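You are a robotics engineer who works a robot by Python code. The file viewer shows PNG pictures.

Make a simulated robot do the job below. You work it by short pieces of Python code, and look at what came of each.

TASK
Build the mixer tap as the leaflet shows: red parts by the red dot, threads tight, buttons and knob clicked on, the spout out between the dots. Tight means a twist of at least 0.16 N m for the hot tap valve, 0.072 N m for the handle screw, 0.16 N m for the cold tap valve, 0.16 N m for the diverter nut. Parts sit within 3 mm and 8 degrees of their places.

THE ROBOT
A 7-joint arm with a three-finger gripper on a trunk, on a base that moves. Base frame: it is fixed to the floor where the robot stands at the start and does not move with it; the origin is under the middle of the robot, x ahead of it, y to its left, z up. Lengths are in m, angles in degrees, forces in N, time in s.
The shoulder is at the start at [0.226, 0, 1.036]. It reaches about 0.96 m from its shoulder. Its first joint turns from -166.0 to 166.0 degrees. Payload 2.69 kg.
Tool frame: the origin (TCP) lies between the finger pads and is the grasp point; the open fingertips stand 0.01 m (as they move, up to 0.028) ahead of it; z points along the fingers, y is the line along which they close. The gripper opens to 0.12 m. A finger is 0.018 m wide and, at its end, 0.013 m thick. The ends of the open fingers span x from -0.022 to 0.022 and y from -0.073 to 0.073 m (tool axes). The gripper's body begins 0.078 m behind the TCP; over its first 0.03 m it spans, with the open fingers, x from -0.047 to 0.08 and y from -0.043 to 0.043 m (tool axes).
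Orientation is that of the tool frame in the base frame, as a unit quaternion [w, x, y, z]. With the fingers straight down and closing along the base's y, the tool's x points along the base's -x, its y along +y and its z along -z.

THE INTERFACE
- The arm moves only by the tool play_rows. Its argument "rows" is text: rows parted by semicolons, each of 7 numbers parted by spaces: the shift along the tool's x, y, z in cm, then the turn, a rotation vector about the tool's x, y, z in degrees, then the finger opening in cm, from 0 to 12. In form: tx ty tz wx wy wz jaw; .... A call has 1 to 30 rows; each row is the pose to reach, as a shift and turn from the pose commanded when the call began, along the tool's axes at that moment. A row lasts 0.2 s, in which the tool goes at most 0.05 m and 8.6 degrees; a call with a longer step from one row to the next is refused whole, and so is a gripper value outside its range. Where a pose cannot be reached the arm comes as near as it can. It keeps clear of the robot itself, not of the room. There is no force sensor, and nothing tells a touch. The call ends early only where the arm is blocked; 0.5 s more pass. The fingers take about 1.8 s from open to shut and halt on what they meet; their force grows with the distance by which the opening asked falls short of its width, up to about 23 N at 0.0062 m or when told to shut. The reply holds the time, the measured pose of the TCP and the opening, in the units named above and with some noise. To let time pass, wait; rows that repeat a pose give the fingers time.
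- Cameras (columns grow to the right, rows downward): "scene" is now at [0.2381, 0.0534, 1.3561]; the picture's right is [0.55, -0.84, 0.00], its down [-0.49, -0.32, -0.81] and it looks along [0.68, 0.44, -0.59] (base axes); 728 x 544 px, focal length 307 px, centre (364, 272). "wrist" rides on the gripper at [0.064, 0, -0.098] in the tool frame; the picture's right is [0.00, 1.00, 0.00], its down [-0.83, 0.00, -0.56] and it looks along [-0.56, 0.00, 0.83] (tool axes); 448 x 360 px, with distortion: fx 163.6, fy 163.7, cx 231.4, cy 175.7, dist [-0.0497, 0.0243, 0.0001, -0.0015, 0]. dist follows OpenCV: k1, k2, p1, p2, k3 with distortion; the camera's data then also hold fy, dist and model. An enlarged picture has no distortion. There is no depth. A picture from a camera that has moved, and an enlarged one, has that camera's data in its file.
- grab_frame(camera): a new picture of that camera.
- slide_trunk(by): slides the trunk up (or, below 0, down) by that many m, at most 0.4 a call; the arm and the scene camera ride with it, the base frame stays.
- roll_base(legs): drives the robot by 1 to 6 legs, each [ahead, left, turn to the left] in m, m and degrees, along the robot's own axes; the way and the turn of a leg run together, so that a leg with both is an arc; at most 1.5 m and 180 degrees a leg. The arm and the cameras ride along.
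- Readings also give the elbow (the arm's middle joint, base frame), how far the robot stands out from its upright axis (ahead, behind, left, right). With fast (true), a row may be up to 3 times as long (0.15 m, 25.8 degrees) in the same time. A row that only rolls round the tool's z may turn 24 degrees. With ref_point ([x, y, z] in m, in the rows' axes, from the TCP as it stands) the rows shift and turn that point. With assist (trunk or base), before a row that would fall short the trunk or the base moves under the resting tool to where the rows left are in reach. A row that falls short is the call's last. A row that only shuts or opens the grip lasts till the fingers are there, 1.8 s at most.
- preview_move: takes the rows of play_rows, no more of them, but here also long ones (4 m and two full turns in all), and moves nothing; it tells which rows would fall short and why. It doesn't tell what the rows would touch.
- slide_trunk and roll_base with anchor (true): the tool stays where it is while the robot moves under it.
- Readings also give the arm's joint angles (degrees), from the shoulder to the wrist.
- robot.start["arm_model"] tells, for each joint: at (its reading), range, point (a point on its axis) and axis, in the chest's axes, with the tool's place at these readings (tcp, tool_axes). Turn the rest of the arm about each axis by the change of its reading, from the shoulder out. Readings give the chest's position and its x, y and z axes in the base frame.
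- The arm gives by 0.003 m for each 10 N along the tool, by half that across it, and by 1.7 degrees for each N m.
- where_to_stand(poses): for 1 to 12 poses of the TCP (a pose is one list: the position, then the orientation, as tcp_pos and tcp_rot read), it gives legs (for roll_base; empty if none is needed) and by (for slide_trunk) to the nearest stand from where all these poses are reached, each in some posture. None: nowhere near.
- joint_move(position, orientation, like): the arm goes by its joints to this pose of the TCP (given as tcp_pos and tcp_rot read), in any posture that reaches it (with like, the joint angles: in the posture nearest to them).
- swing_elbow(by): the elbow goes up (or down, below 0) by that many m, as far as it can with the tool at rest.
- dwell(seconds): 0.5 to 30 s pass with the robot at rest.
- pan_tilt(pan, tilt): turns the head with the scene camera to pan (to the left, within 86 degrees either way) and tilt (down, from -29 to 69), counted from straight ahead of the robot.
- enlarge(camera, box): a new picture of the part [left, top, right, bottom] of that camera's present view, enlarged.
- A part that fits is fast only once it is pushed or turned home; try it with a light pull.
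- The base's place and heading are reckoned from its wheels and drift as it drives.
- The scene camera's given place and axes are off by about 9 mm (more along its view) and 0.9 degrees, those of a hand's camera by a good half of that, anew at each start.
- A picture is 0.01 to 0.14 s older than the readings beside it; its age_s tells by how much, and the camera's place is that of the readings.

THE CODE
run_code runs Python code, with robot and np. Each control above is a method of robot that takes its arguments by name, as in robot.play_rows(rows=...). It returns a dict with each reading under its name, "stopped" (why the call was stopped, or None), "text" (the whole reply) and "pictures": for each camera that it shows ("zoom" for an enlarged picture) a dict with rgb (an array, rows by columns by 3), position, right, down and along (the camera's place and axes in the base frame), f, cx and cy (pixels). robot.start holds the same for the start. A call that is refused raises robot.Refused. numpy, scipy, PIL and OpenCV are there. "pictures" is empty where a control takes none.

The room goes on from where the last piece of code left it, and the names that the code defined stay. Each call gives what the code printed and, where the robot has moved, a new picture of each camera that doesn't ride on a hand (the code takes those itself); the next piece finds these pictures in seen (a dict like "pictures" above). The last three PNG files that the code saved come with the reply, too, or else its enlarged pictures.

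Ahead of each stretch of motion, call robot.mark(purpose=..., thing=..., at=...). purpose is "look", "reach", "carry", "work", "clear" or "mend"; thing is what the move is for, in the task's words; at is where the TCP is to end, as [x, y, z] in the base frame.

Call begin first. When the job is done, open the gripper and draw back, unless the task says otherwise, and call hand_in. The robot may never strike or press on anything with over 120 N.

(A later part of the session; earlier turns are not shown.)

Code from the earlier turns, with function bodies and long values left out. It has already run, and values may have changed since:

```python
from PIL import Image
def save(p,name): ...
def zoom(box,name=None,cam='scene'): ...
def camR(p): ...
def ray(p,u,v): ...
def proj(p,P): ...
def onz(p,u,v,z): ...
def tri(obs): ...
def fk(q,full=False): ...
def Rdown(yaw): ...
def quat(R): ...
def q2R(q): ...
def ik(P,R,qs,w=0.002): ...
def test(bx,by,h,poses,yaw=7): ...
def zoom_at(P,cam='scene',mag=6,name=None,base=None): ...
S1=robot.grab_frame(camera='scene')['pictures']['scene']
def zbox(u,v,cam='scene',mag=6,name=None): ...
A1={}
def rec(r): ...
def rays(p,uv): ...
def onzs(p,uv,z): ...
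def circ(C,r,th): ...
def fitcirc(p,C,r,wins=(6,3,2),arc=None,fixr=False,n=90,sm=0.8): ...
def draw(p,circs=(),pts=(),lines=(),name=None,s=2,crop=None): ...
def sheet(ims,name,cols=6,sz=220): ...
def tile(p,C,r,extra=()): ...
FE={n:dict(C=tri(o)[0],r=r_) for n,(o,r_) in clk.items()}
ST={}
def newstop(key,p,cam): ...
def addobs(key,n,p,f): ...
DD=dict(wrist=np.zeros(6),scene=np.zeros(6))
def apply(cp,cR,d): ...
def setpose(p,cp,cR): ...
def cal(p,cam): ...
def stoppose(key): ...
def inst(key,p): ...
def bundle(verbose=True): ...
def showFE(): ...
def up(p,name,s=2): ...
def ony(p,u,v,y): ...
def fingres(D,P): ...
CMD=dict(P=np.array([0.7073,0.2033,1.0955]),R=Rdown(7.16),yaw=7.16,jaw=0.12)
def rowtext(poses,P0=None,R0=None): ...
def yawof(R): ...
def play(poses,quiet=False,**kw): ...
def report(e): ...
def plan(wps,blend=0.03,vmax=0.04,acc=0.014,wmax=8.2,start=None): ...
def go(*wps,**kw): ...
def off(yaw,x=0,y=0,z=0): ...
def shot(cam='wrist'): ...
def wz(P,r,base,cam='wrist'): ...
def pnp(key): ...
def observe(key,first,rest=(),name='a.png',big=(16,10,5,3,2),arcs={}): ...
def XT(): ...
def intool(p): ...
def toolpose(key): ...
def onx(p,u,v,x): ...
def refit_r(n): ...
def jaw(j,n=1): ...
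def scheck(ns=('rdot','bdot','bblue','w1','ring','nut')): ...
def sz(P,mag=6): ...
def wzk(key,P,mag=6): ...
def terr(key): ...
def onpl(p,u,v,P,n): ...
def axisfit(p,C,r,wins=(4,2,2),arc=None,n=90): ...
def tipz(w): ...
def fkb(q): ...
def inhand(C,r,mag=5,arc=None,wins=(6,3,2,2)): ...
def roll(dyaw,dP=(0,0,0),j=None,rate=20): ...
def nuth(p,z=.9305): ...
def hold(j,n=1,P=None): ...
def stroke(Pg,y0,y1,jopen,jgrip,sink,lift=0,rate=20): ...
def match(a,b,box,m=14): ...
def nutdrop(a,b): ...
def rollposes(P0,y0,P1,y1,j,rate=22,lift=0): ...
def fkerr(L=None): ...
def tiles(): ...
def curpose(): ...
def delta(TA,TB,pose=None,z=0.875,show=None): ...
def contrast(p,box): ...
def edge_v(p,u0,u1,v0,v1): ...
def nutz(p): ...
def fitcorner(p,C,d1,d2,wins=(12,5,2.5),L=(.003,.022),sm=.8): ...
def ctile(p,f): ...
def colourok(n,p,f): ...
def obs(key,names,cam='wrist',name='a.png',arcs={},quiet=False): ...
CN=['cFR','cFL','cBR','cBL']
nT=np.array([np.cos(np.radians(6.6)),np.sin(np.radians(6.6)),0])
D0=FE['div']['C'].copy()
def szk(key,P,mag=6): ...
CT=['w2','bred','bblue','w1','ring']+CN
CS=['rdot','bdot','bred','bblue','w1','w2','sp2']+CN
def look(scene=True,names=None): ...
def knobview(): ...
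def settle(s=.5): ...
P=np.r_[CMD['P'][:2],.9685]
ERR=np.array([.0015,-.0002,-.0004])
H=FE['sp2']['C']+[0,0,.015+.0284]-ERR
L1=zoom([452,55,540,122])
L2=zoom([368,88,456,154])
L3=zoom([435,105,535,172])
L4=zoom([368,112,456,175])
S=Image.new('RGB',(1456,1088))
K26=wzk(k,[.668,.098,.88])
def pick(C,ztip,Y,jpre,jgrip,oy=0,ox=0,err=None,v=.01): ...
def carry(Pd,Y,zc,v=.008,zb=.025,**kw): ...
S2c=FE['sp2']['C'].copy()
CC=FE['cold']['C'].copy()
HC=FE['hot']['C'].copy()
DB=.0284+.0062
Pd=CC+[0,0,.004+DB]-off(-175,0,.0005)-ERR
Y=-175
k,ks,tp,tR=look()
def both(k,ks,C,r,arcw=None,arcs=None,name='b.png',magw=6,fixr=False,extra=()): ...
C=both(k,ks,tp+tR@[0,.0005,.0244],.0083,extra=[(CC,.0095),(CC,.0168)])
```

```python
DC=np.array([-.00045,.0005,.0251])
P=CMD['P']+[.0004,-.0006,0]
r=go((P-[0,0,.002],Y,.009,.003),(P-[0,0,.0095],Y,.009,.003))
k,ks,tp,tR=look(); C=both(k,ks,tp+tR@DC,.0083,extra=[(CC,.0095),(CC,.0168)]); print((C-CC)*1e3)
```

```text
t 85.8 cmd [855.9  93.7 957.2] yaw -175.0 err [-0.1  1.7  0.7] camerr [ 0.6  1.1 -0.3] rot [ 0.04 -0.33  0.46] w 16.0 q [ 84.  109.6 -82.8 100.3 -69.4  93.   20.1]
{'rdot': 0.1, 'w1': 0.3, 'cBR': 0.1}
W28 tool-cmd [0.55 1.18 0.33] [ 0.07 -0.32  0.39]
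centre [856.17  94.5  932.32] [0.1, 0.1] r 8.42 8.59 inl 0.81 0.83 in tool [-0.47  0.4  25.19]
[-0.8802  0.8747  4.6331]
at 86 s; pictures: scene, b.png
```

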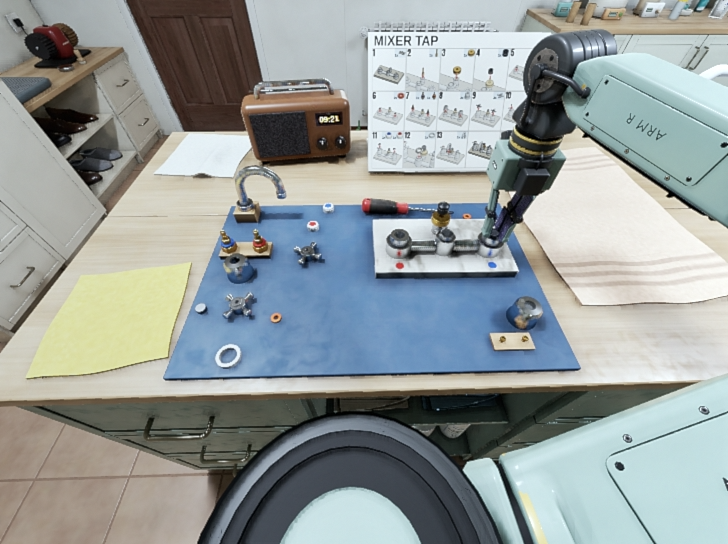

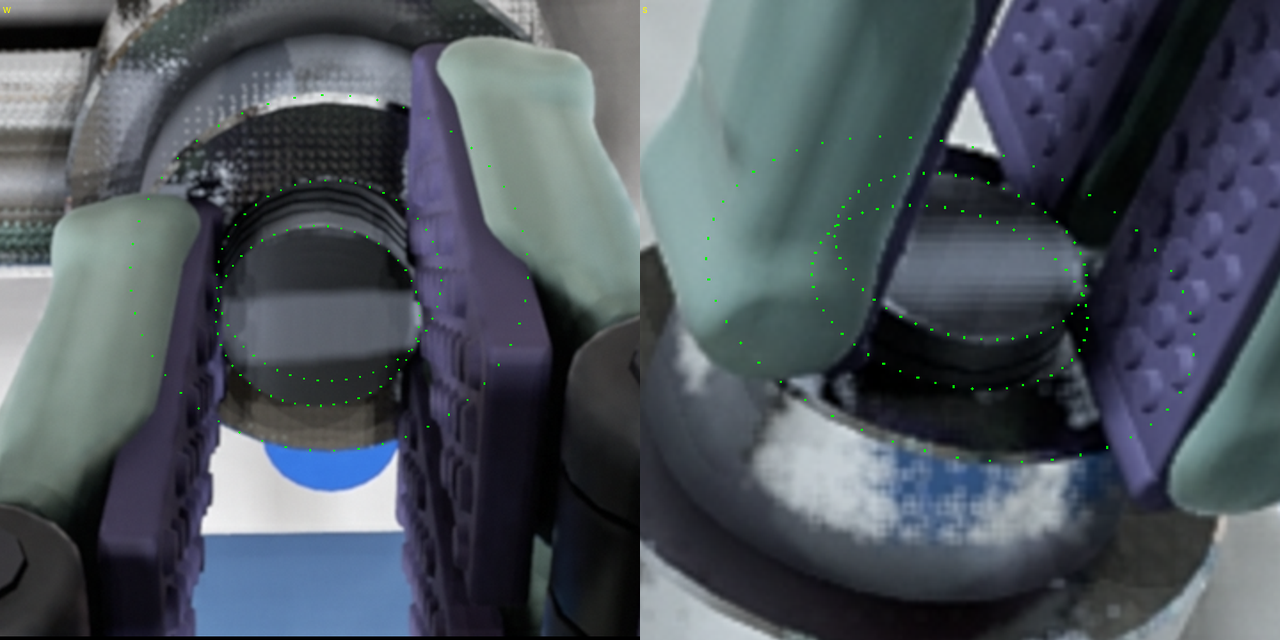

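```python
robot.mark(purpose='clear',thing='grey disc for the cold side',at=list(CMD['P']+[0,0,.03]))
r=play(hold(.028)); k,ks,tp,tR=look()
def holeview(k,C,name='b.png',cs=()):
    pw=wzk(k,C-[0,0,.005]); a=pw['rgb'].astype(float)/255; q=dict(pw); q['rgb']=(a**.6*255).astype(np.uint8); draw(q,[(C,.0095)]+list(cs),name=name,s=3,crop=[84,40,364,320]); return pw
pw=holeview(k,CC)
```

```text
t 86.6 cmd [855.9  93.7 957.2] yaw -175.0 err [-0.1  1.5  1.2] camerr [0.7 1.  0.2] rot [ 0.   -0.34  0.45] w 28.0 q [ 84.  109.7 -82.7 100.2 -69.4  93.1  20.1]
{'rdot': 0.0, 'cBR': 0.1}
W29 tool-cmd [0.57 1.06 0.79] [ 0.02 -0.33  0.4 ]
at 87 s; pictures: scene, b.png
```

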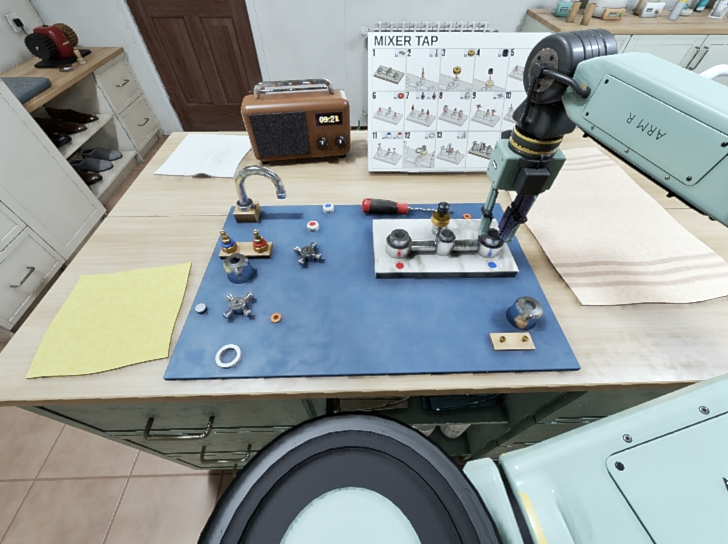

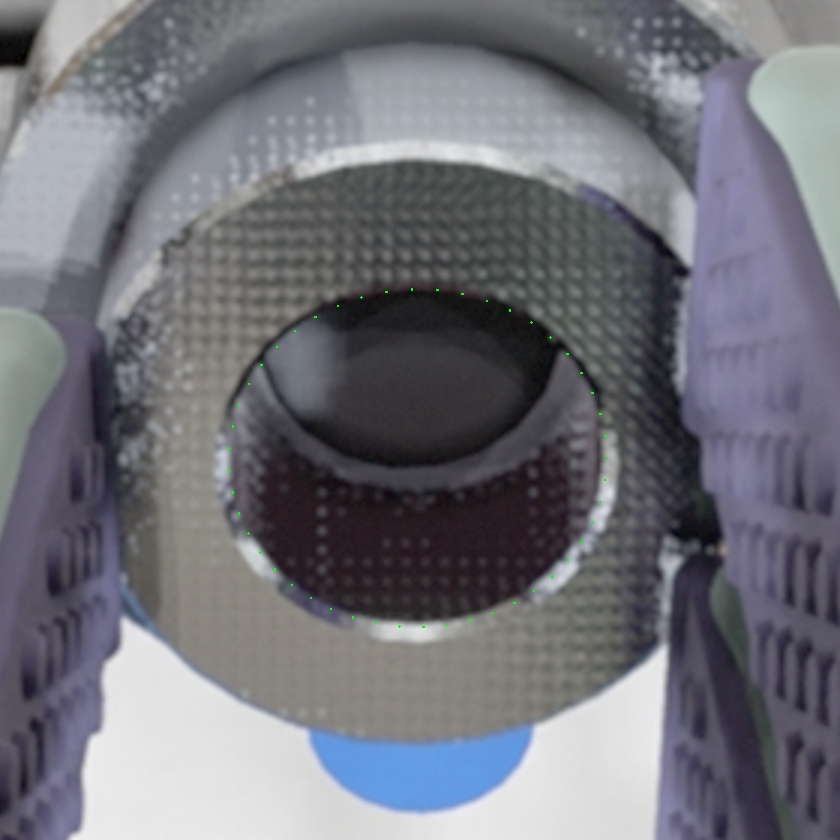

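```python
def depthof(pw,C,r,z0,arc):
    f=fitcirc(pw,np.r_[C[:2],C[2]-z0],r,wins=(12,6,3,2),arc=arc,fixr=True); o=np.array(pw['position']); d=f['C']-o; t=((C-o)[:2]@d[:2])/(d[:2]@d[:2]); Q=o+t*d
    f=fitcirc(pw,np.r_[C[:2],Q[2]],r,wins=(4,2),arc=arc,fixr=True); d=f['C']-o; t=((C-o)[:2]@d[:2])/(d[:2]@d[:2]); Q=o+t*d; print('depth',round((C[2]-Q[2])*1e3,1),'side',((Q-C)[:2]*1e3).round(1),f['inl']); return Q
Q=depthof(pw,CC,.00835,.017,[(120,250)]); holeview(k,CC,cs=[(Q,.00835)])
S1c=FE['sp1']['C'].copy(); Y=-173
robot.mark(purpose='reach',thing='grey disc for the hot side',at=list(S1c+[0,0,.024]))
H=S1c+[0,0,.018+.0284]-ERR; P=CMD['P'].copy()
r=go((np.r_[P[:2],.99],-175,.028,.025),(np.r_[.76,.25,.995],-175,.028),(np.r_[H[:2],.965],Y,.028),(H,Y,.028,.012),blend=.04)
k,ks,tp,tR=look(scene=False,names=['w1','sp1','ring','sh1']); print(tR.T@(S1c-tp)); up(ST[k]['full'],'w.png',2); K30=k; K30h=wzk(k,[.688,.527,.885],4); K30s=wzk(k,FE['sh1']['C'],3)
```

```text
depth 15.7 side [-0.   0.4] 1.0
t 90.7 cmd [678.3 588.1 924.5] yaw -173.0 err [ 0.1 -0.8 -0.4] camerr [ 1.  -1.2  0.3] rot [-0.24  0.14  0.42] w 28.0 q [ 23.  107.  -79.7 119.8 -70.1  90.3  98.4]
{'w1': 0.3, 'sh1': 0.5}
W30 tool-cmd [ 0.82 -1.02 -1.11] [-0.15  0.1   0.36]
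[ 0.0009 -0.0008  0.0457]
at 91 s; pictures: scene, b.png, w.png
```

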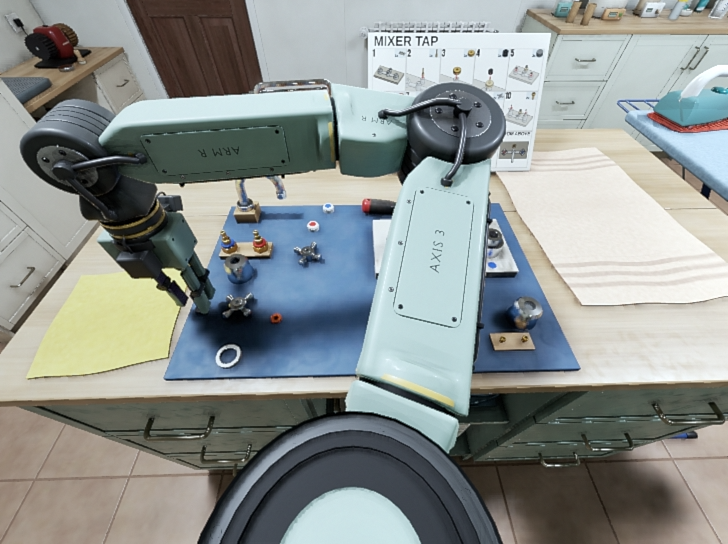

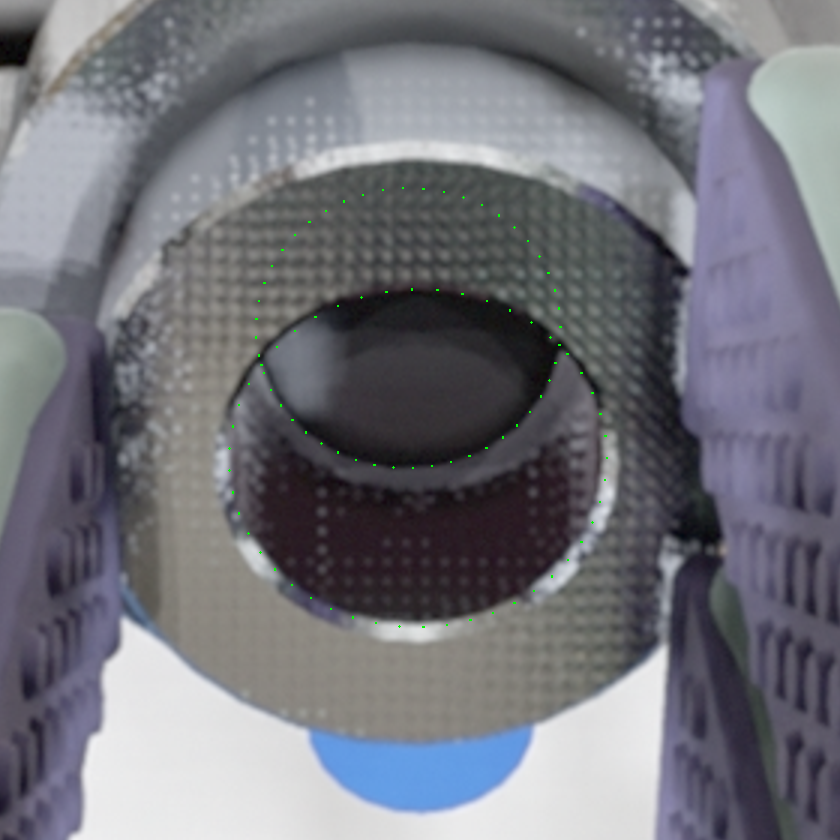

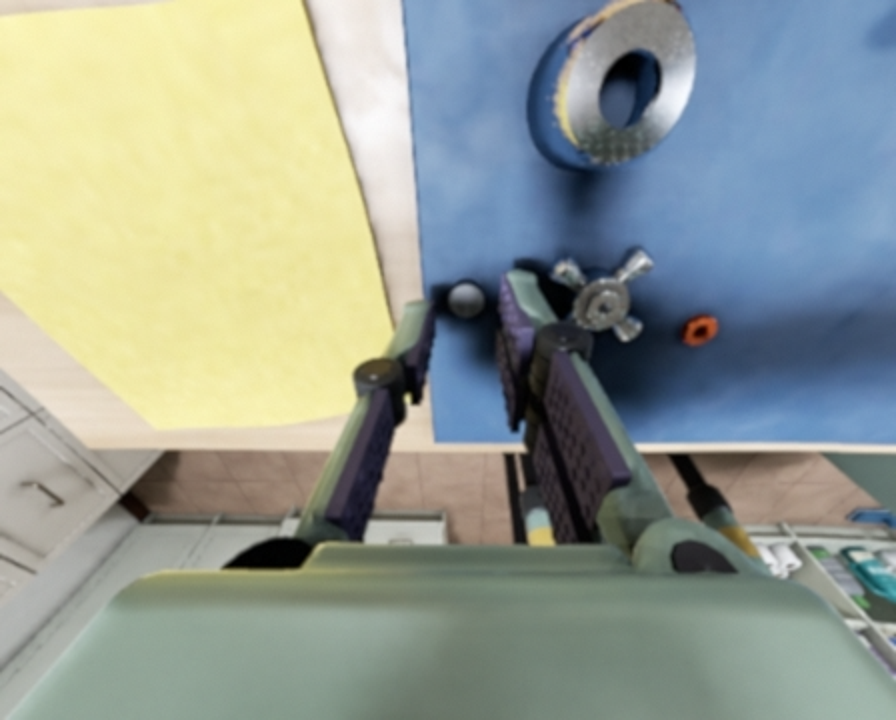

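```python
wf=inst(k,ST[k]['full'])
for u,v in ((552,264),(560,258),(556,276)): print((tR.T@(onz(wf,u/2,v/2,.879)-tp)*1e3).round(1))
pw=wzk(k,S1c); f=fitcirc(pw,S1c,.0083,wins=(10,5,2,2)); print((tR.T@(f['C']-tp)*1e3).round(2),f['r'],f['inl'],f['C']-S1c); draw(pw,[(f['C'],f['r'])],name='a.png'); up(K30h,'b.png')
```

```text
[19.8 38.7 44.5]
[22.6 41.9 44.5]
[14.1 41.4 44.5]
[ 0.62 -0.08 45.69] 0.008402673017815988 0.7777777777777778 [-0.0002 -0.0008  0.    ]
at 91 s; pictures: a.png, b.png
```

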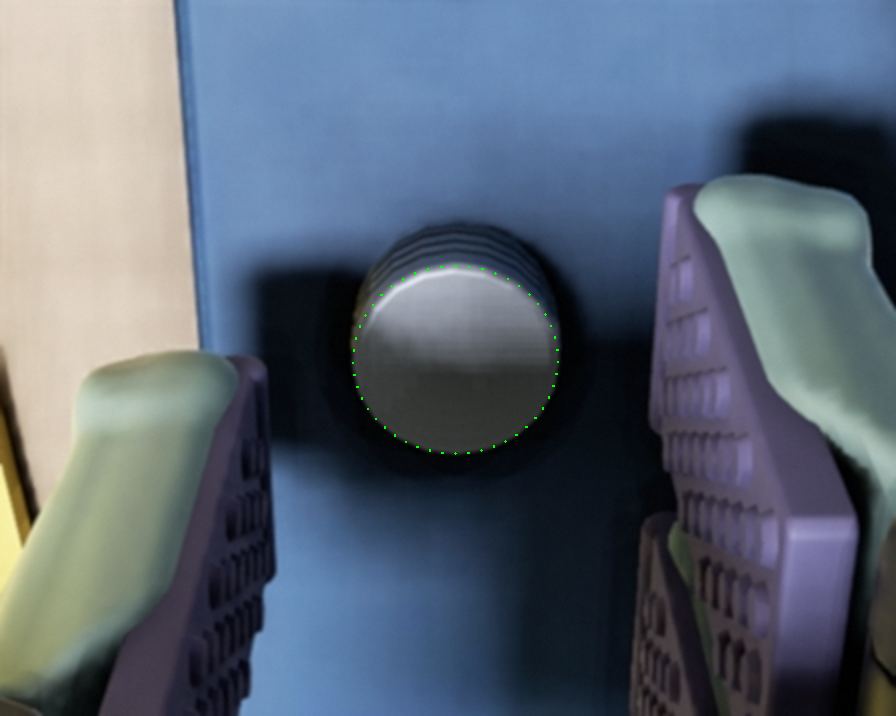

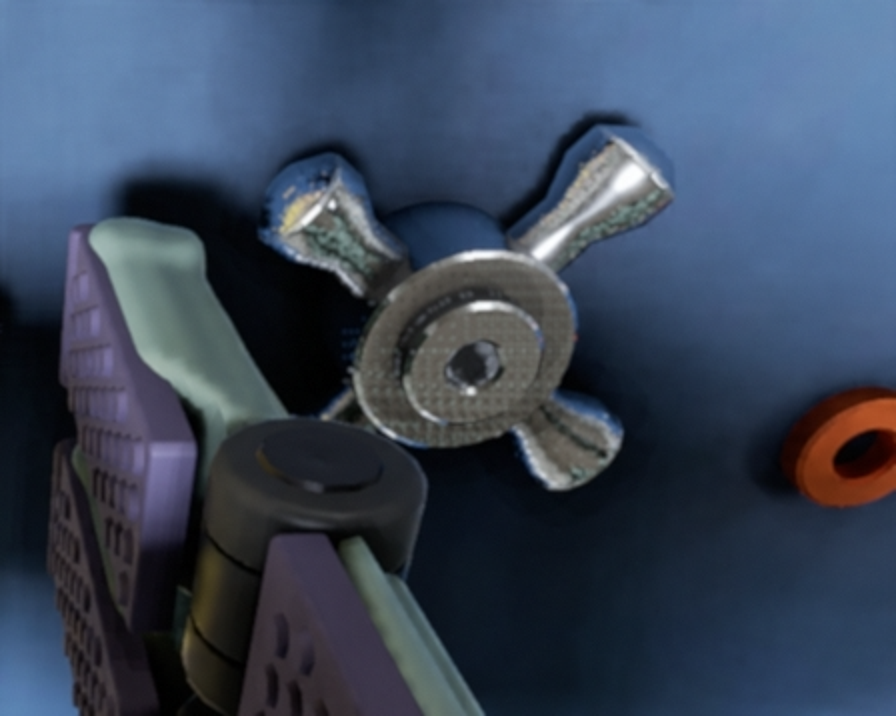

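```python
r=pick(f['C'],S1c[2]-.0042,Y,.024,.009,oy=.0005,err=np.array([.0011,-.0007,-.0006]))
Y=-175; Pd=HC+[0,0,.004+DB]-off(Y,0,.0005)-ERR
robot.mark(purpose='carry',thing='grey disc for the hot side',at=list(Pd-[0,0,.009]))
r=carry(Pd,Y,.985)
k,ks,tp,tR=look(); C=both(k,ks,tp+tR@[0,.0005,.0246],.0083,extra=[(HC,.0095),(HC,.0168)]); print((C-HC)*1e3)
```

```text
t 92.5 cmd [678.5 588.3 902.5] yaw -173.0 err [-1.3 -0.8  0.5] camerr [-0.3 -1.  -0.1] rot [-0.22  0.06  0.42] w 16.3 q [ 22.8 105.8 -82.2 121.  -72.3  88.5  99. ]
t 95.9 cmd [835.9 263.5 966.6] yaw -175.0 err [-1.2 -1.6 -1.2] camerr [ 1.7 -2.6 -2.7] rot [-0.04 -0.12  0.64] w 16.7 q [ 69.7 105.  -74.7 111.7 -70.4  98.1  47.3]
{'bdot': 0.1, 'w1': 0.2, 'ring': 0.1, 'cBL': 0.2}
W31 tool-cmd [ 1.95 -0.68 -1.49] [-0.03 -0.13  0.5 ]
centre [837.83 262.45 941.58] [0.0, 0.0] r 8.51 8.38 inl 0.59 0.84 in tool [-0.11  0.37 23.58]
[ 0.3834 -0.3672 13.9335]
at 96 s; pictures: scene, b.png
```

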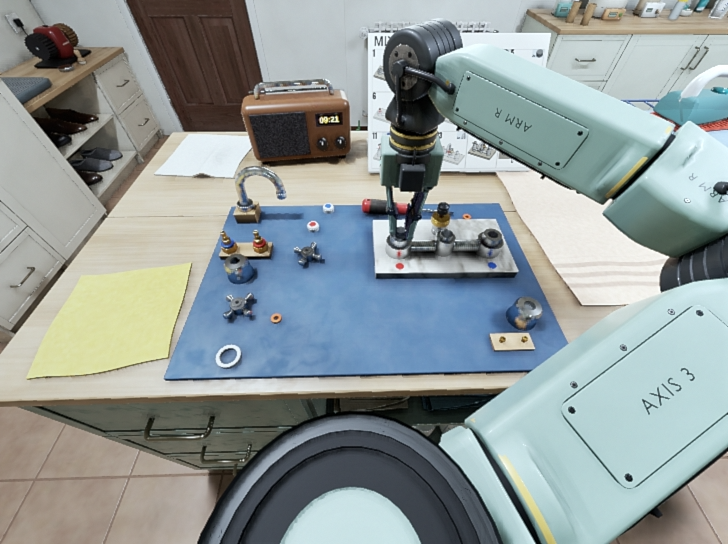

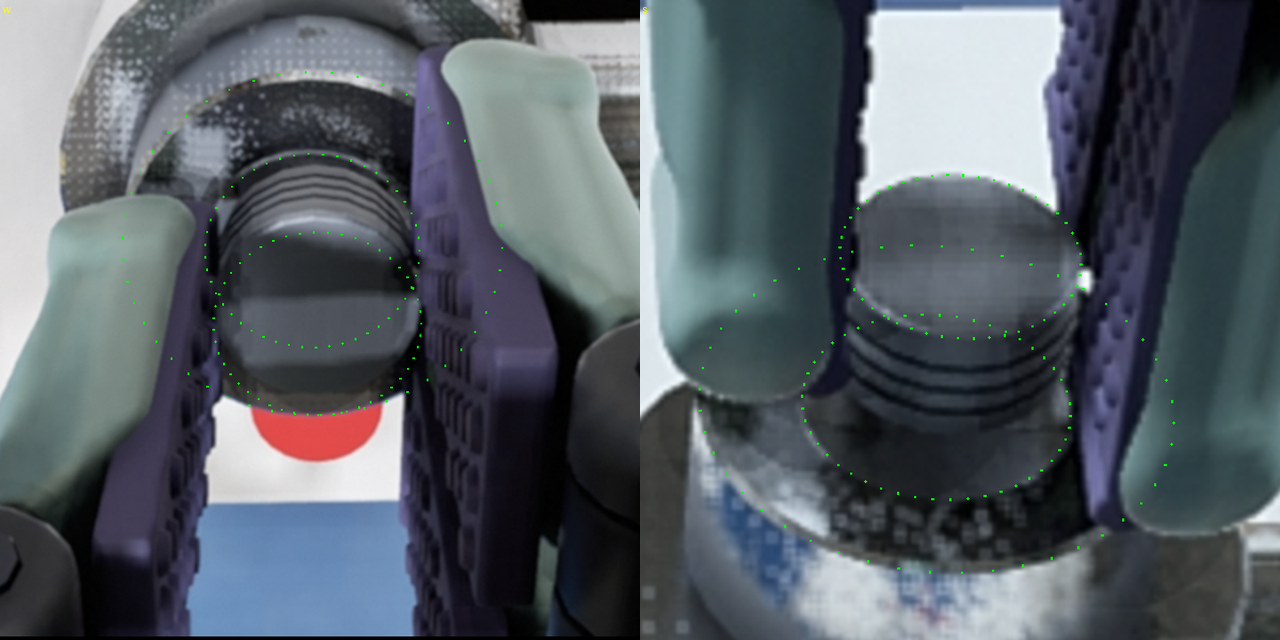

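```python
P=CMD['P']+[-.0004,0,0]
r=go((P-[0,0,.002],Y,.009,.003),(P-[0,0,.0087],Y,.009,.003))
k,ks,tp,tR=look(); C=both(k,ks,tp+tR@[.0004,.0004,.0242],.0083,arcw=[(-70,70)],fixr=True,extra=[(HC,.0095),(HC,.0168)]); print((C-HC)*1e3)
if C[2]-HC[2]<.0065 and tp[2]-CMD['P'][2]<.001:
    robot.mark(purpose='clear',thing='grey disc for the hot side',at=list(CMD['P']+[0,0,.03]))
    r=play(hold(.028)); k,ks,tp,tR=look(scene=False); pw=holeview(k,HC); Q=depthof(pw,HC,.00835,.016,[(120,250)]); holeview(k,HC,'c.png',cs=[(Q,.00835)])
```

```text
t 96.7 cmd [835.5 263.5 957.9] yaw -175.0 err [-0.5 -0.6  0.3] camerr [ 2.1 -0.7  0.2] rot [-0.08 -0.09  0.46] w 16.7 q [ 69.7 104.5 -75.5 112.3 -71.   97.5  47.6]
{'bdot': 0.0, 'bred': 0.2, 'w1': 0.2, 'ring': 0.3, 'cBL': 0.5}
W32 tool-cmd [ 1.55  0.42 -0.41] [-0.09 -0.02  0.51]
centre [837.86 263.37 933.11] [0.0, 0.0] r 8.3 8.3 inl 0.62 0.79 in tool [ 0.75  0.59 24.43]
[0.4176 0.5564 5.463 ]
t 97.5 cmd [835.5 263.5 957.9] yaw -175.0 err [-0.4 -0.5  0.6] camerr [ 2.  -0.6 -0.5] rot [-0.06 -0.1   0.26] w 27.7 q [ 69.7 104.6 -75.4 112.3 -70.9  97.5  47.8]
{'bdot': 0.0, 'bred': 0.1, 'w1': 0.0, 'ring': 0.1, 'cBL': 0.5}
W33 tool-cmd [ 1.71  0.55 -0.16] [-0.09 -0.02  0.23]
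depth 14.8 side [-0.1  0.8] 0.9222222222222223
at 98 s; pictures: scene, b.png, c.png
```

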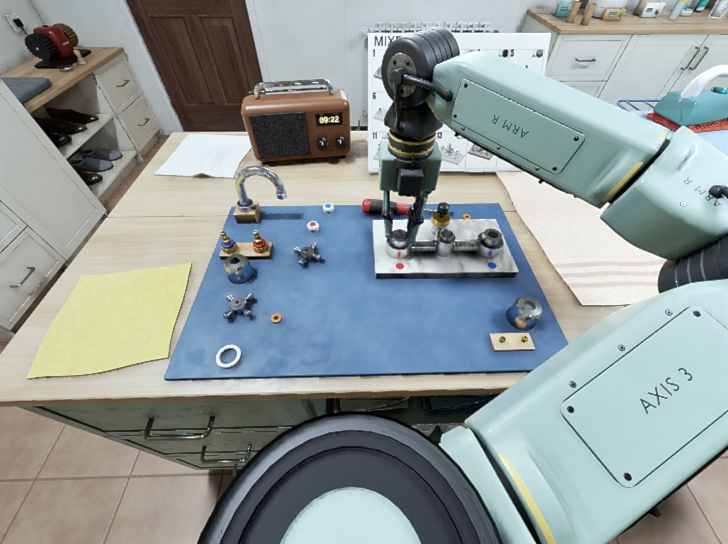

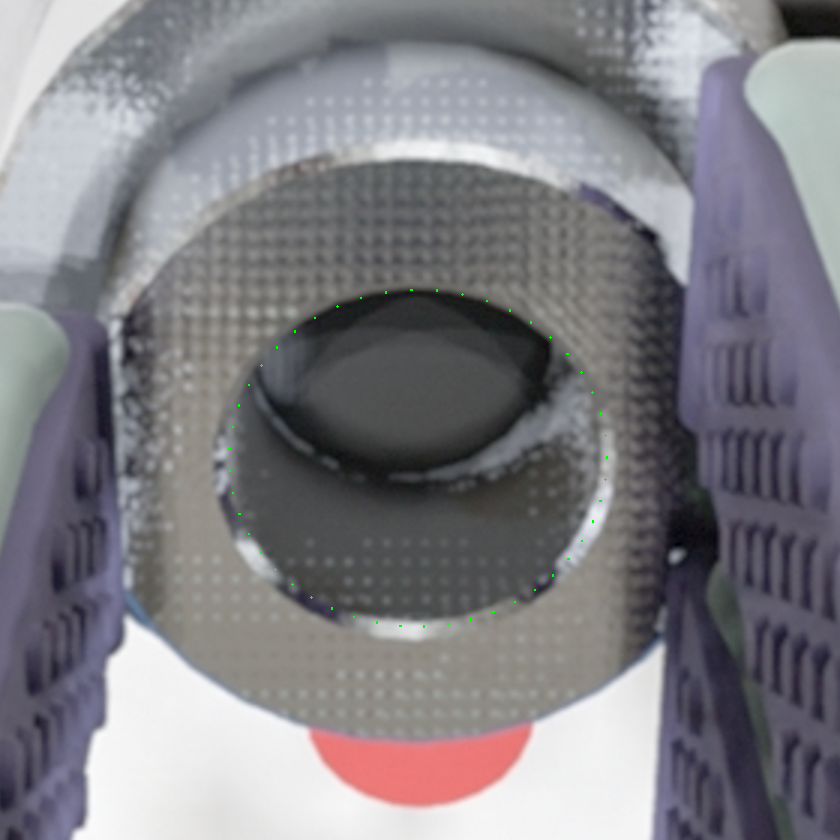

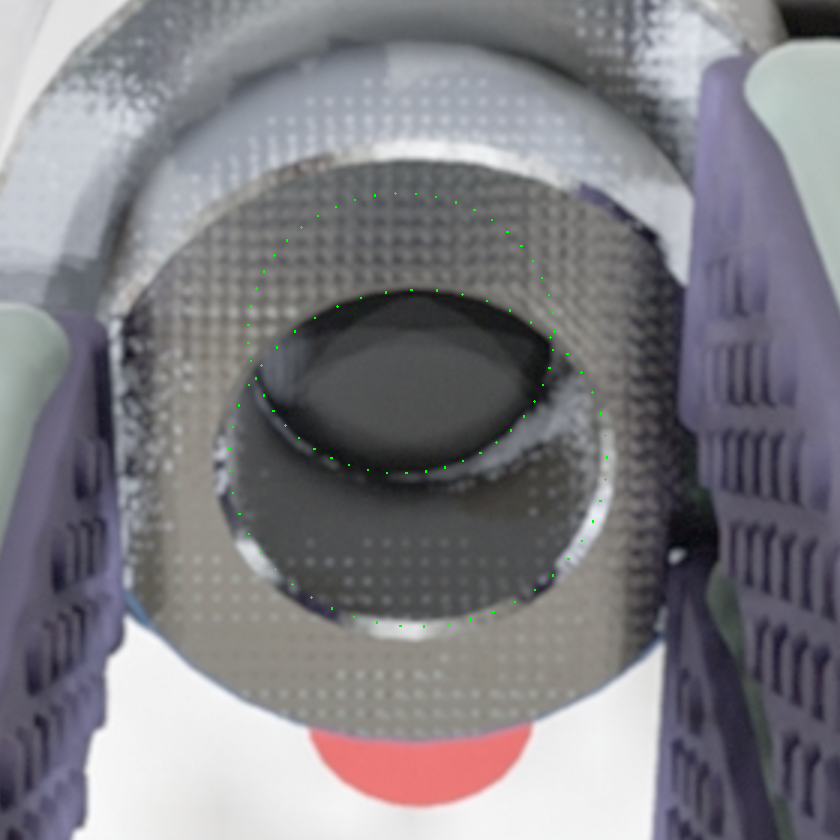

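```python
for L in (CT,CS):
    if 'sp1' in L: L.remove('sp1')
bundle(False); CC=FE['cold']['C'].copy(); HC=FE['hot']['C'].copy(); D0=FE['div']['C'].copy(); print(CC,HC,DD)
Wc=FE['w1']['C'].copy(); Y=-175
robot.mark(purpose='reach',thing='orange washer for the hot side',at=list(Wc+[0,0,.026]))
H=Wc+[0,0,.010+.0284]-ERR; P=CMD['P'].copy()
r=go((np.r_[P[:2],.985],Y,.028,.025),(np.r_[H[:2],.95],Y,.028),(H,Y,.028,.01),blend=.025)
k,ks,tp,tR=look(scene=True,names=['w1','ring','sh1']); print(tR.T@(Wc-tp)); up(ST[k]['full'],'w.png',2); print(Wc)
```

```text
[0.857  0.0937 0.9278] [0.8374 0.2626 0.9278] {'wrist': array([ -0.3281,  -2.5923,  -4.5976,   1.8359, -10.6689,  -0.6984]), 'scene': array([ 3.6423, 10.1652, 18.3063, -1.8046, -2.3406, -8.9555])}
t 100.2 cmd [675.  458.2 911.5] yaw -175.0 err [ 1.9  0.4 -0.2] camerr [ 2.2  0.9 -0.2] rot [-0.07 -0.06  0.19] w 27.7 q [ 47.3 106.3 -75.5 135.6 -68.3  88.2  92.2]
{'w1': 0.1}
W34 tool-cmd [ 2.29 -0.08 -0.19] [-0.11 -0.06  0.21]
[-0.0008 -0.      0.0386]
[0.6765 0.458  0.8727]
at 100 s; pictures: scene, w.png
```

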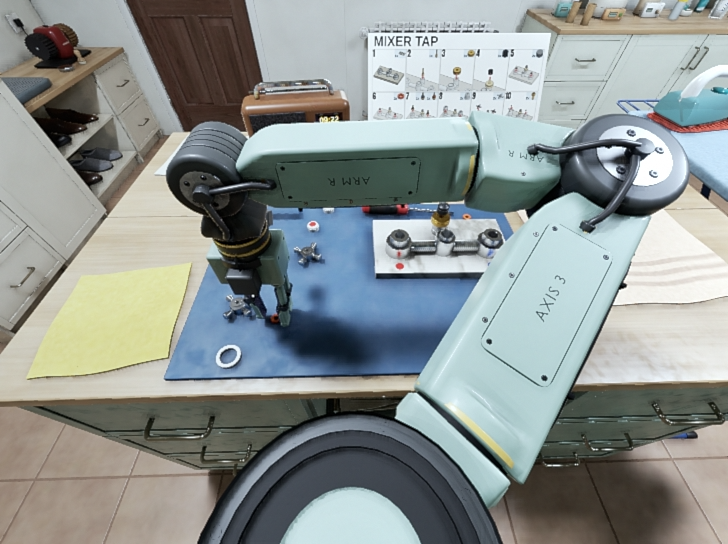

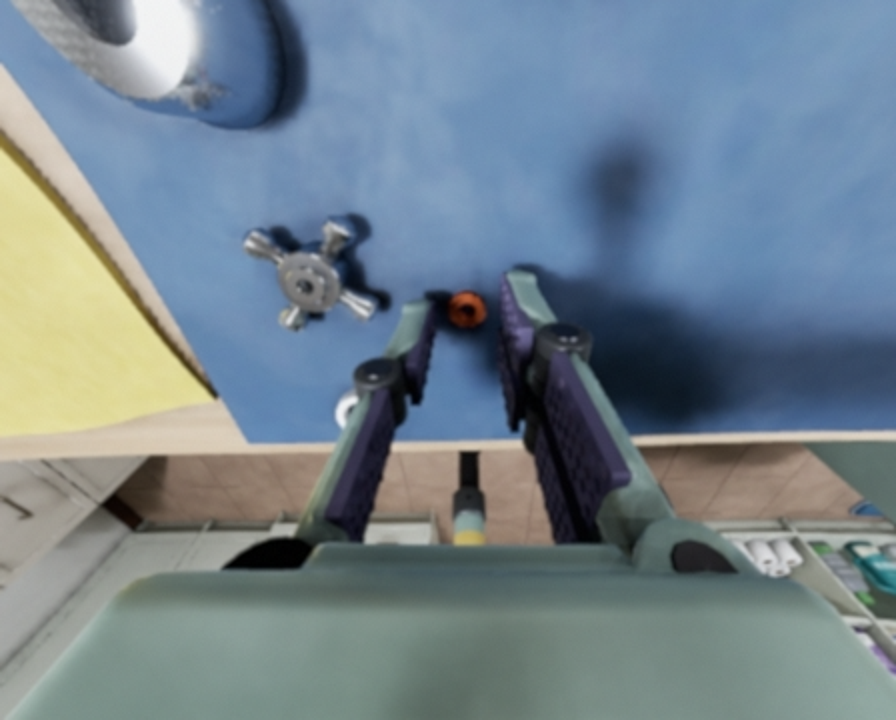

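```python
K34h=wzk(k,[.688,.527,.885],4)
r=pick(Wc,Wc[2]-.003,Y,.024,.012,oy=.0005,err=np.array([.002,-.0001,-.0001]),v=.008)
for L in (CT,CS): L.remove('w1')
pw,f=inhand([0,.0005,.0254],.00865,mag=6)
WB=.0284+.002; Pd=HC+[0,0,.004+WB]-off(Y,0,.0005)-np.array([.0017,.0001,-.0008])
robot.mark(purpose='carry',thing='orange washer for the hot side',at=list(Pd-[0,0,.006]))
r=carry(Pd,Y,.98)
k,ks,tp,tR=look(); C=both(k,ks,tp+tR@[0,.0005,.0254],.00865,extra=[(HC,.0095),(HC,.0168)]); print((C-HC)*1e3)
```

```text
t 102.1 cmd [674.5 458.6 898.2] yaw -175.0 err [0.3 1.1 1.4] camerr [1.4 0.8 1.3] rot [-0.19 -0.14  0.29] w 15.8 q [ 47.  105.9 -77.3 136.4 -70.   87.1  92.8]
in hand [-0.11  0.04 25.4 ] r 8.48 0.79
t 104.9 cmd [835.7 263.  963. ] yaw -175.0 err [ 2.2 -0.4  0.8] camerr [ 2.1 -0.8  1.3] rot [-0.16 -0.09  0.34] w 15.8 q [ 69.5 104.6 -74.7 111.7 -70.7  98.4  47.7]
{'bdot': 0.0, 'bred': 0.1, 'ring': 0.1, 'cBL': 0.0}
W35 tool-cmd [ 2.18 -0.27  0.6 ] [-0.11 -0.09  0.29]
centre [837.3  262.29 937.48] [0.2, 0.2] r 8.62 7.93 inl 0.61 0.82 in tool [-0.61  0.37 26.1 ]
[-0.0988 -0.3508  9.697 ]
at 105 s; pictures: scene, b.png
```

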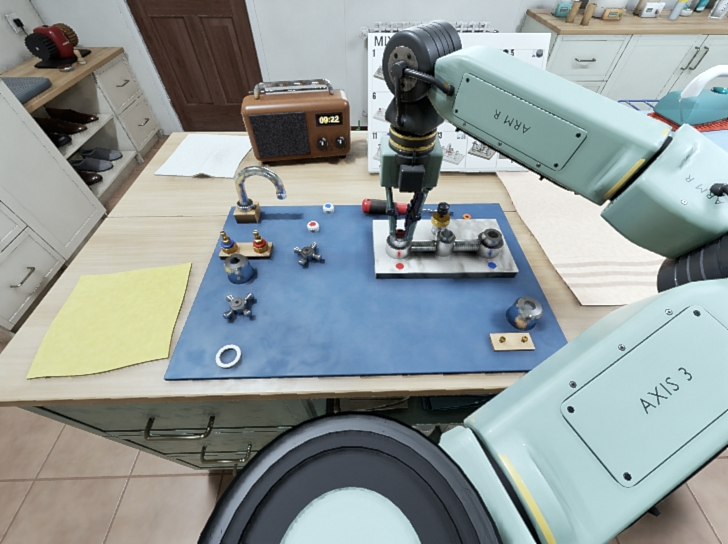

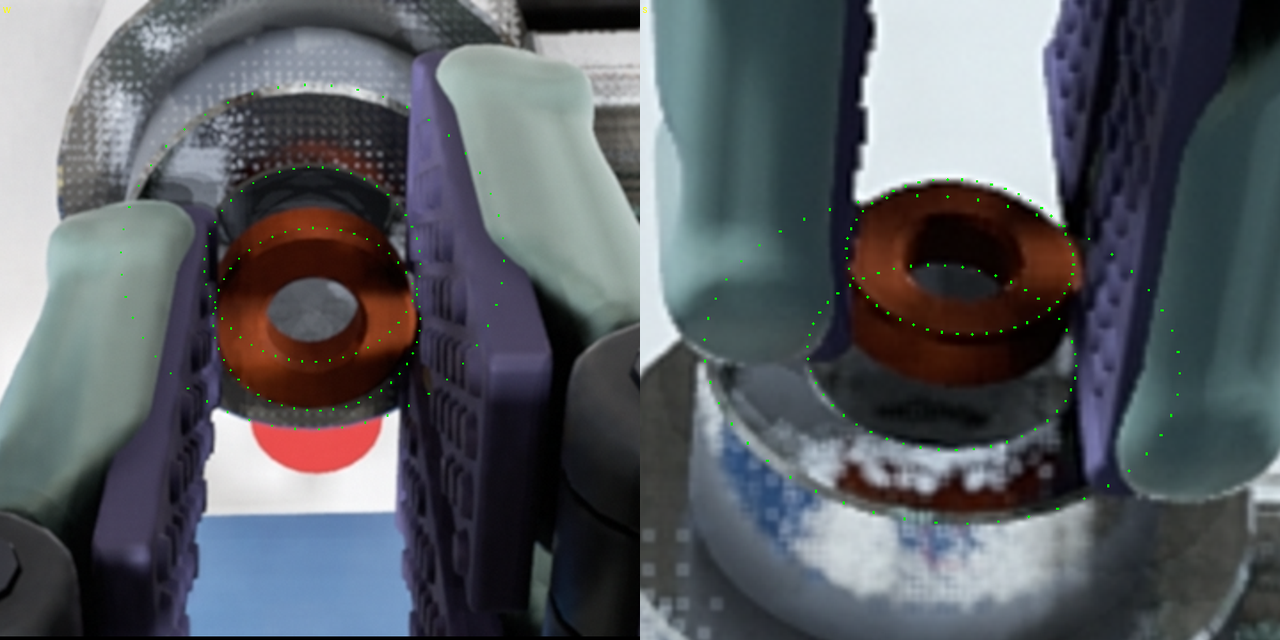

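```python
r=go((CMD['P']+[.0004,0,-.0066],Y,.012,.003))
k,ks,tp,tR=look(); C=both(k,ks,tp+tR@[-.0006,.0004,.0263],.0086,fixr=True,extra=[(HC,.0095),(HC,.0168)]); print((C-HC)*1e3, 'tips',(tp[2]-.0284-HC[2])*1e3)
```

```text
t 105.8 cmd [836.1 263.  956.4] yaw -175.0 err [ 0.6 -0.4  0.8] camerr [ 1.8 -0.5 -0. ] rot [-0.13 -0.05  0.41] w 15.8 q [ 69.7 104.1 -75.3 112.2 -71.3  97.9  47.8]
{'bdot': 0.0, 'bred': 0.1, 'ring': 0.1, 'cBL': 0.3}
W36 tool-cmd [ 1.58 -0.31  0.86] [-0.08 -0.08  0.31]
centre [836.91 262.63 930.58] [0.0, 0.0] r 8.6 8.6 inl 0.87 0.68 in tool [-0.76 -0.   26.67]
[-0.4866 -0.0183  2.7894] tips 1.0563757035357835
at 106 s; pictures: scene, b.png
```

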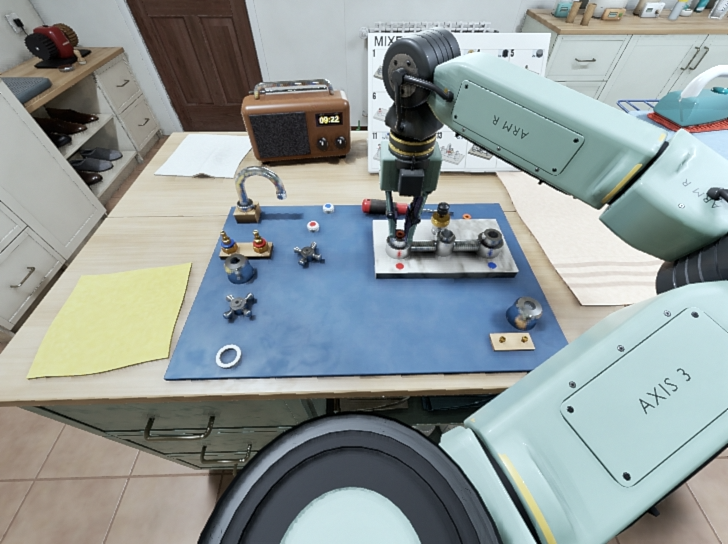

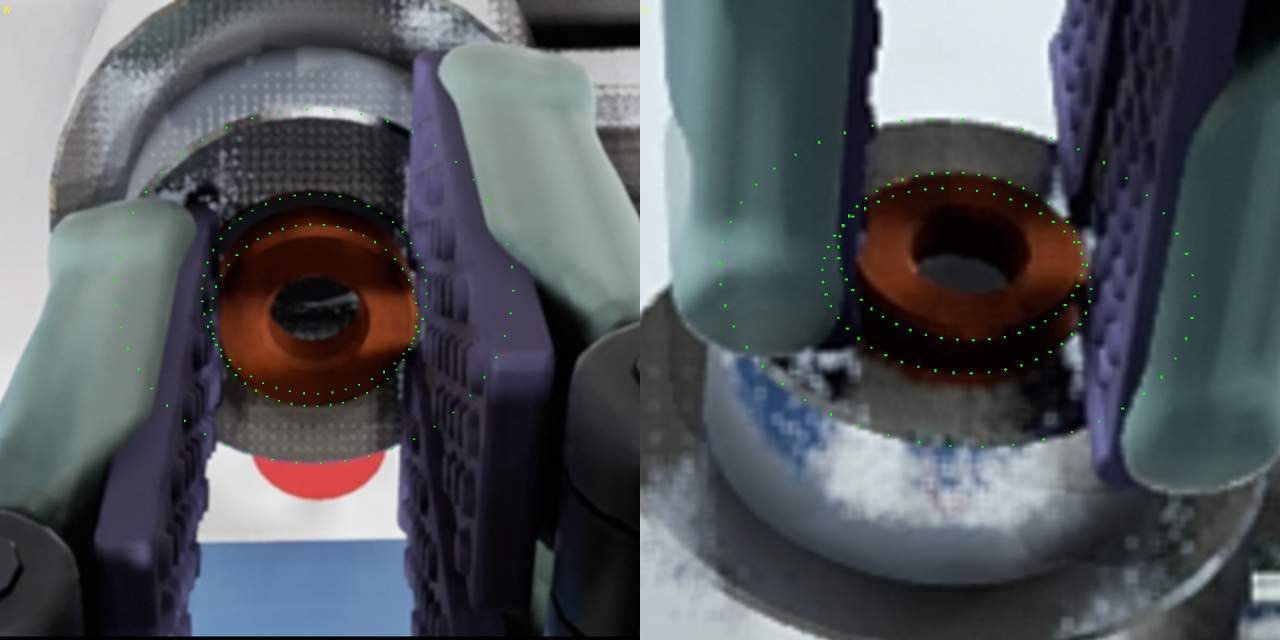

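```python
robot.mark(purpose='clear',thing='orange washer for the hot side',at=list(CMD['P']+[0,0,.03]))
r=play(hold(.028)); k,ks,tp,tR=look(); pw=holeview(k,HC); Q=depthof(pw,HC,.0086,.011,[(120,250)]); holeview(k,HC,'b.png',cs=[(Q,.0086),(Q,.0042)]); ps=szk(ks,HC); draw(ps,crop=[294,212,434,332],s=5,name='c.png');
```

```text
t 106.6 cmd [836.1 263.  956.4] yaw -175.0 err [ 0.4 -0.4  1.3] camerr [ 1.7 -0.5  0.4] rot [-0.05 -0.1   0.42] w 28.2 q [ 69.7 104.1 -75.2 112.2 -71.2  97.9  47.7]
{'bdot': 0.1, 'bred': 0.1, 'ring': 0.2, 'cBL': 0.3}
W37 tool-cmd [ 1.41 -0.32  1.35] [-0.   -0.13  0.31]
depth 11.7 side [-0.   0.2] 1.0
at 107 s; pictures: scene, b.png, c.png
```

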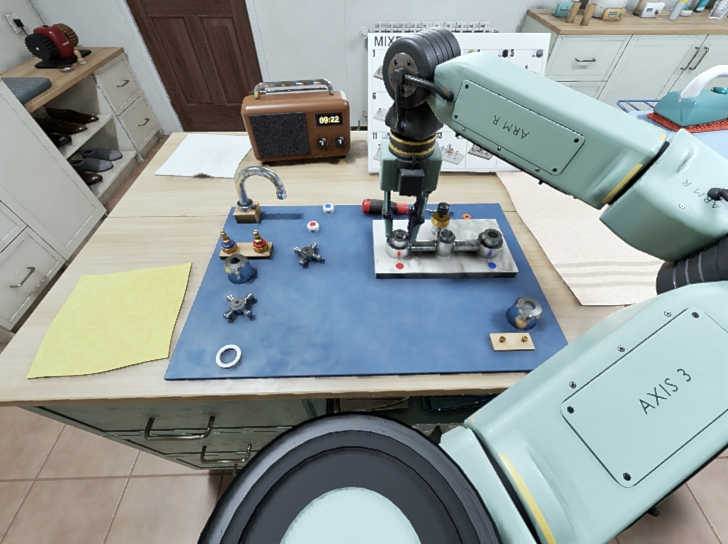

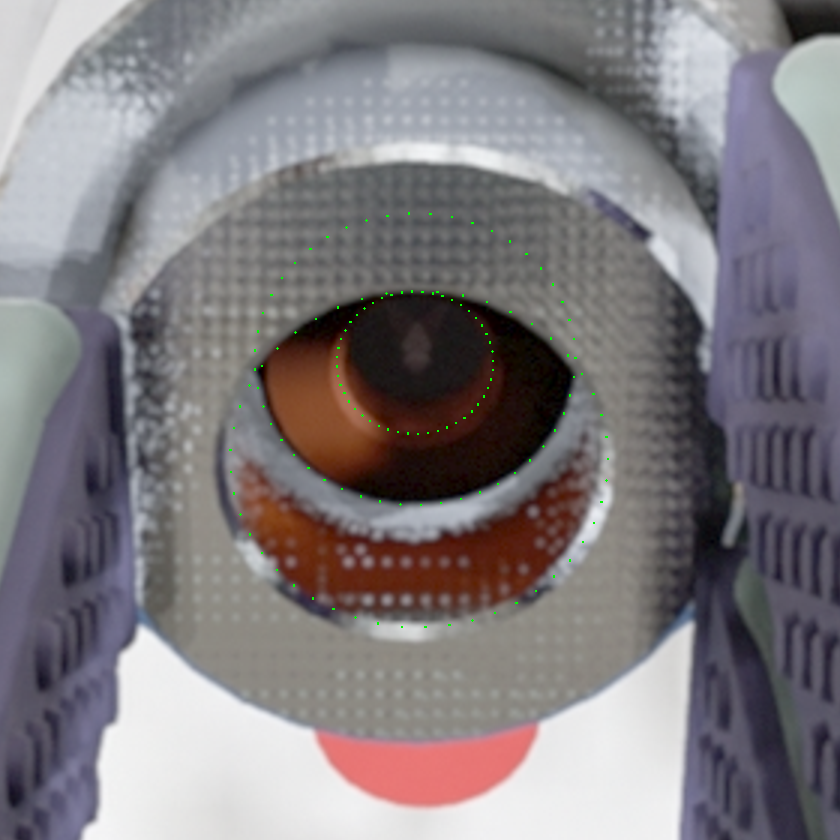

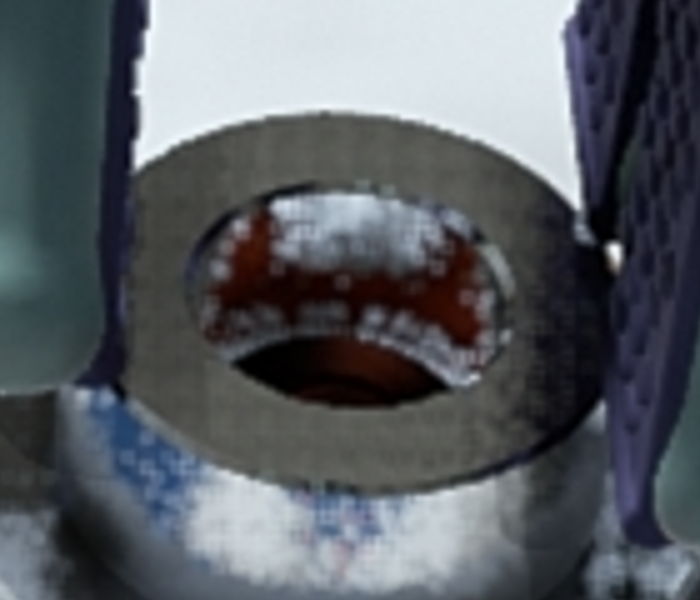

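```python
s1=inst('S1',S1); print('leaflet foot',onz(s1,460,173,.864),'screwdriver tip',onz(inst('S1',A1['tap']),411,110,.876))
Wc=FE['w2']['C'].copy(); print((Wc-FE['cBR']['C'])@nT); Y=-173.4
robot.mark(purpose='reach',thing='orange washer for the cold side',at=list(Wc+[0,0,.026]))
H=Wc+[0,0,.022+.0284]-ERR; P=CMD['P'].copy()
pl=plan([(np.r_[P[:2],1.005],-175,.028,.025),(np.r_[H[:2],1.0],Y,.026),(H,Y,.024,.012)],blend=.025); print(robot.preview_move(rows=rowtext(pl))['text'])
print(min(np.linalg.norm((P_-D0)[:2]) for P_,_,_ in pl), [(P_*1e3).round() for P_,_,_ in pl])
```

```text
leaflet foot [1.1583 0.1084 0.864 ] screwdriver tip [0.9771 0.1425 0.876 ]
0.025613132384847845
every row is in reach
0.0151401931080687 [array([836., 263., 970.]), array([838., 261., 995.]), array([ 860.,  236., 1004.]), array([ 886.,  207., 1003.]), array([ 912.,  178., 1002.]), array([ 938.,  148., 1001.]), array([961., 123., 998.]), array([969., 114., 981.]), array([969., 114., 969.]), array([969., 114., 957.]), array([969., 114., 945.]), array([969., 114., 933.]), array([969., 114., 923.])]
at 107 s; pictures: scene
```

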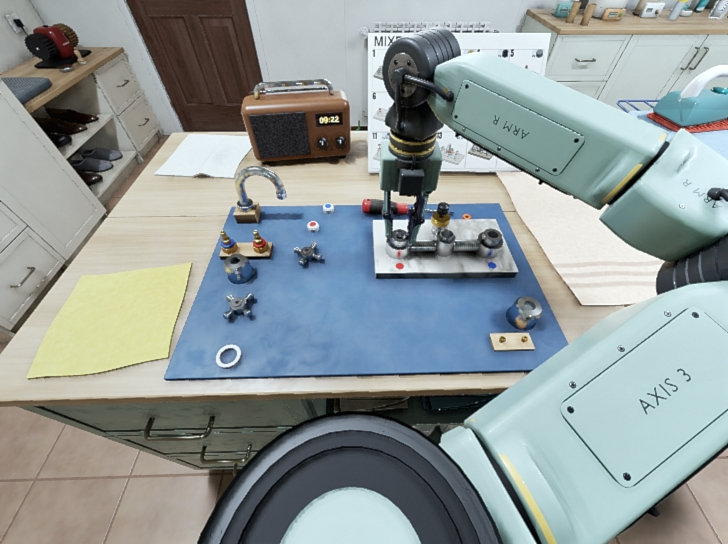

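```python
r=play(pl); k,ks,tp,tR=look(); print(tR.T@(Wc-tp)); up(ST[k]['full'],'w.png',2); ps=szk(ks,Wc+[0,0,.02]); save(ps,'c.png'); K38=k
K38t=wzk(k,[.977,.146,.876]); K38m=wzk(k,[.975,.2,.876],3)
```

```text
t 109.6 cmd [969.4 113.8 923.5] yaw -173.4 err [ 2.2  0.5 -0.1] camerr [ 1.3 -0.3 -0.3] rot [ 0.23 -0.03  0.21] w 24.3 q [ 64.1  99.6 -83.4  77.4 -81.7  98.5  15. ]
{'w2': 0.3, 'cBL': 0.2}
W38 tool-cmd [ 1.81 -0.49 -1.18] [ 0.24 -0.06  0.3 ]
[-0.0004 -0.0001  0.0496]
at 110 s; pictures: scene, w.png, c.png
```

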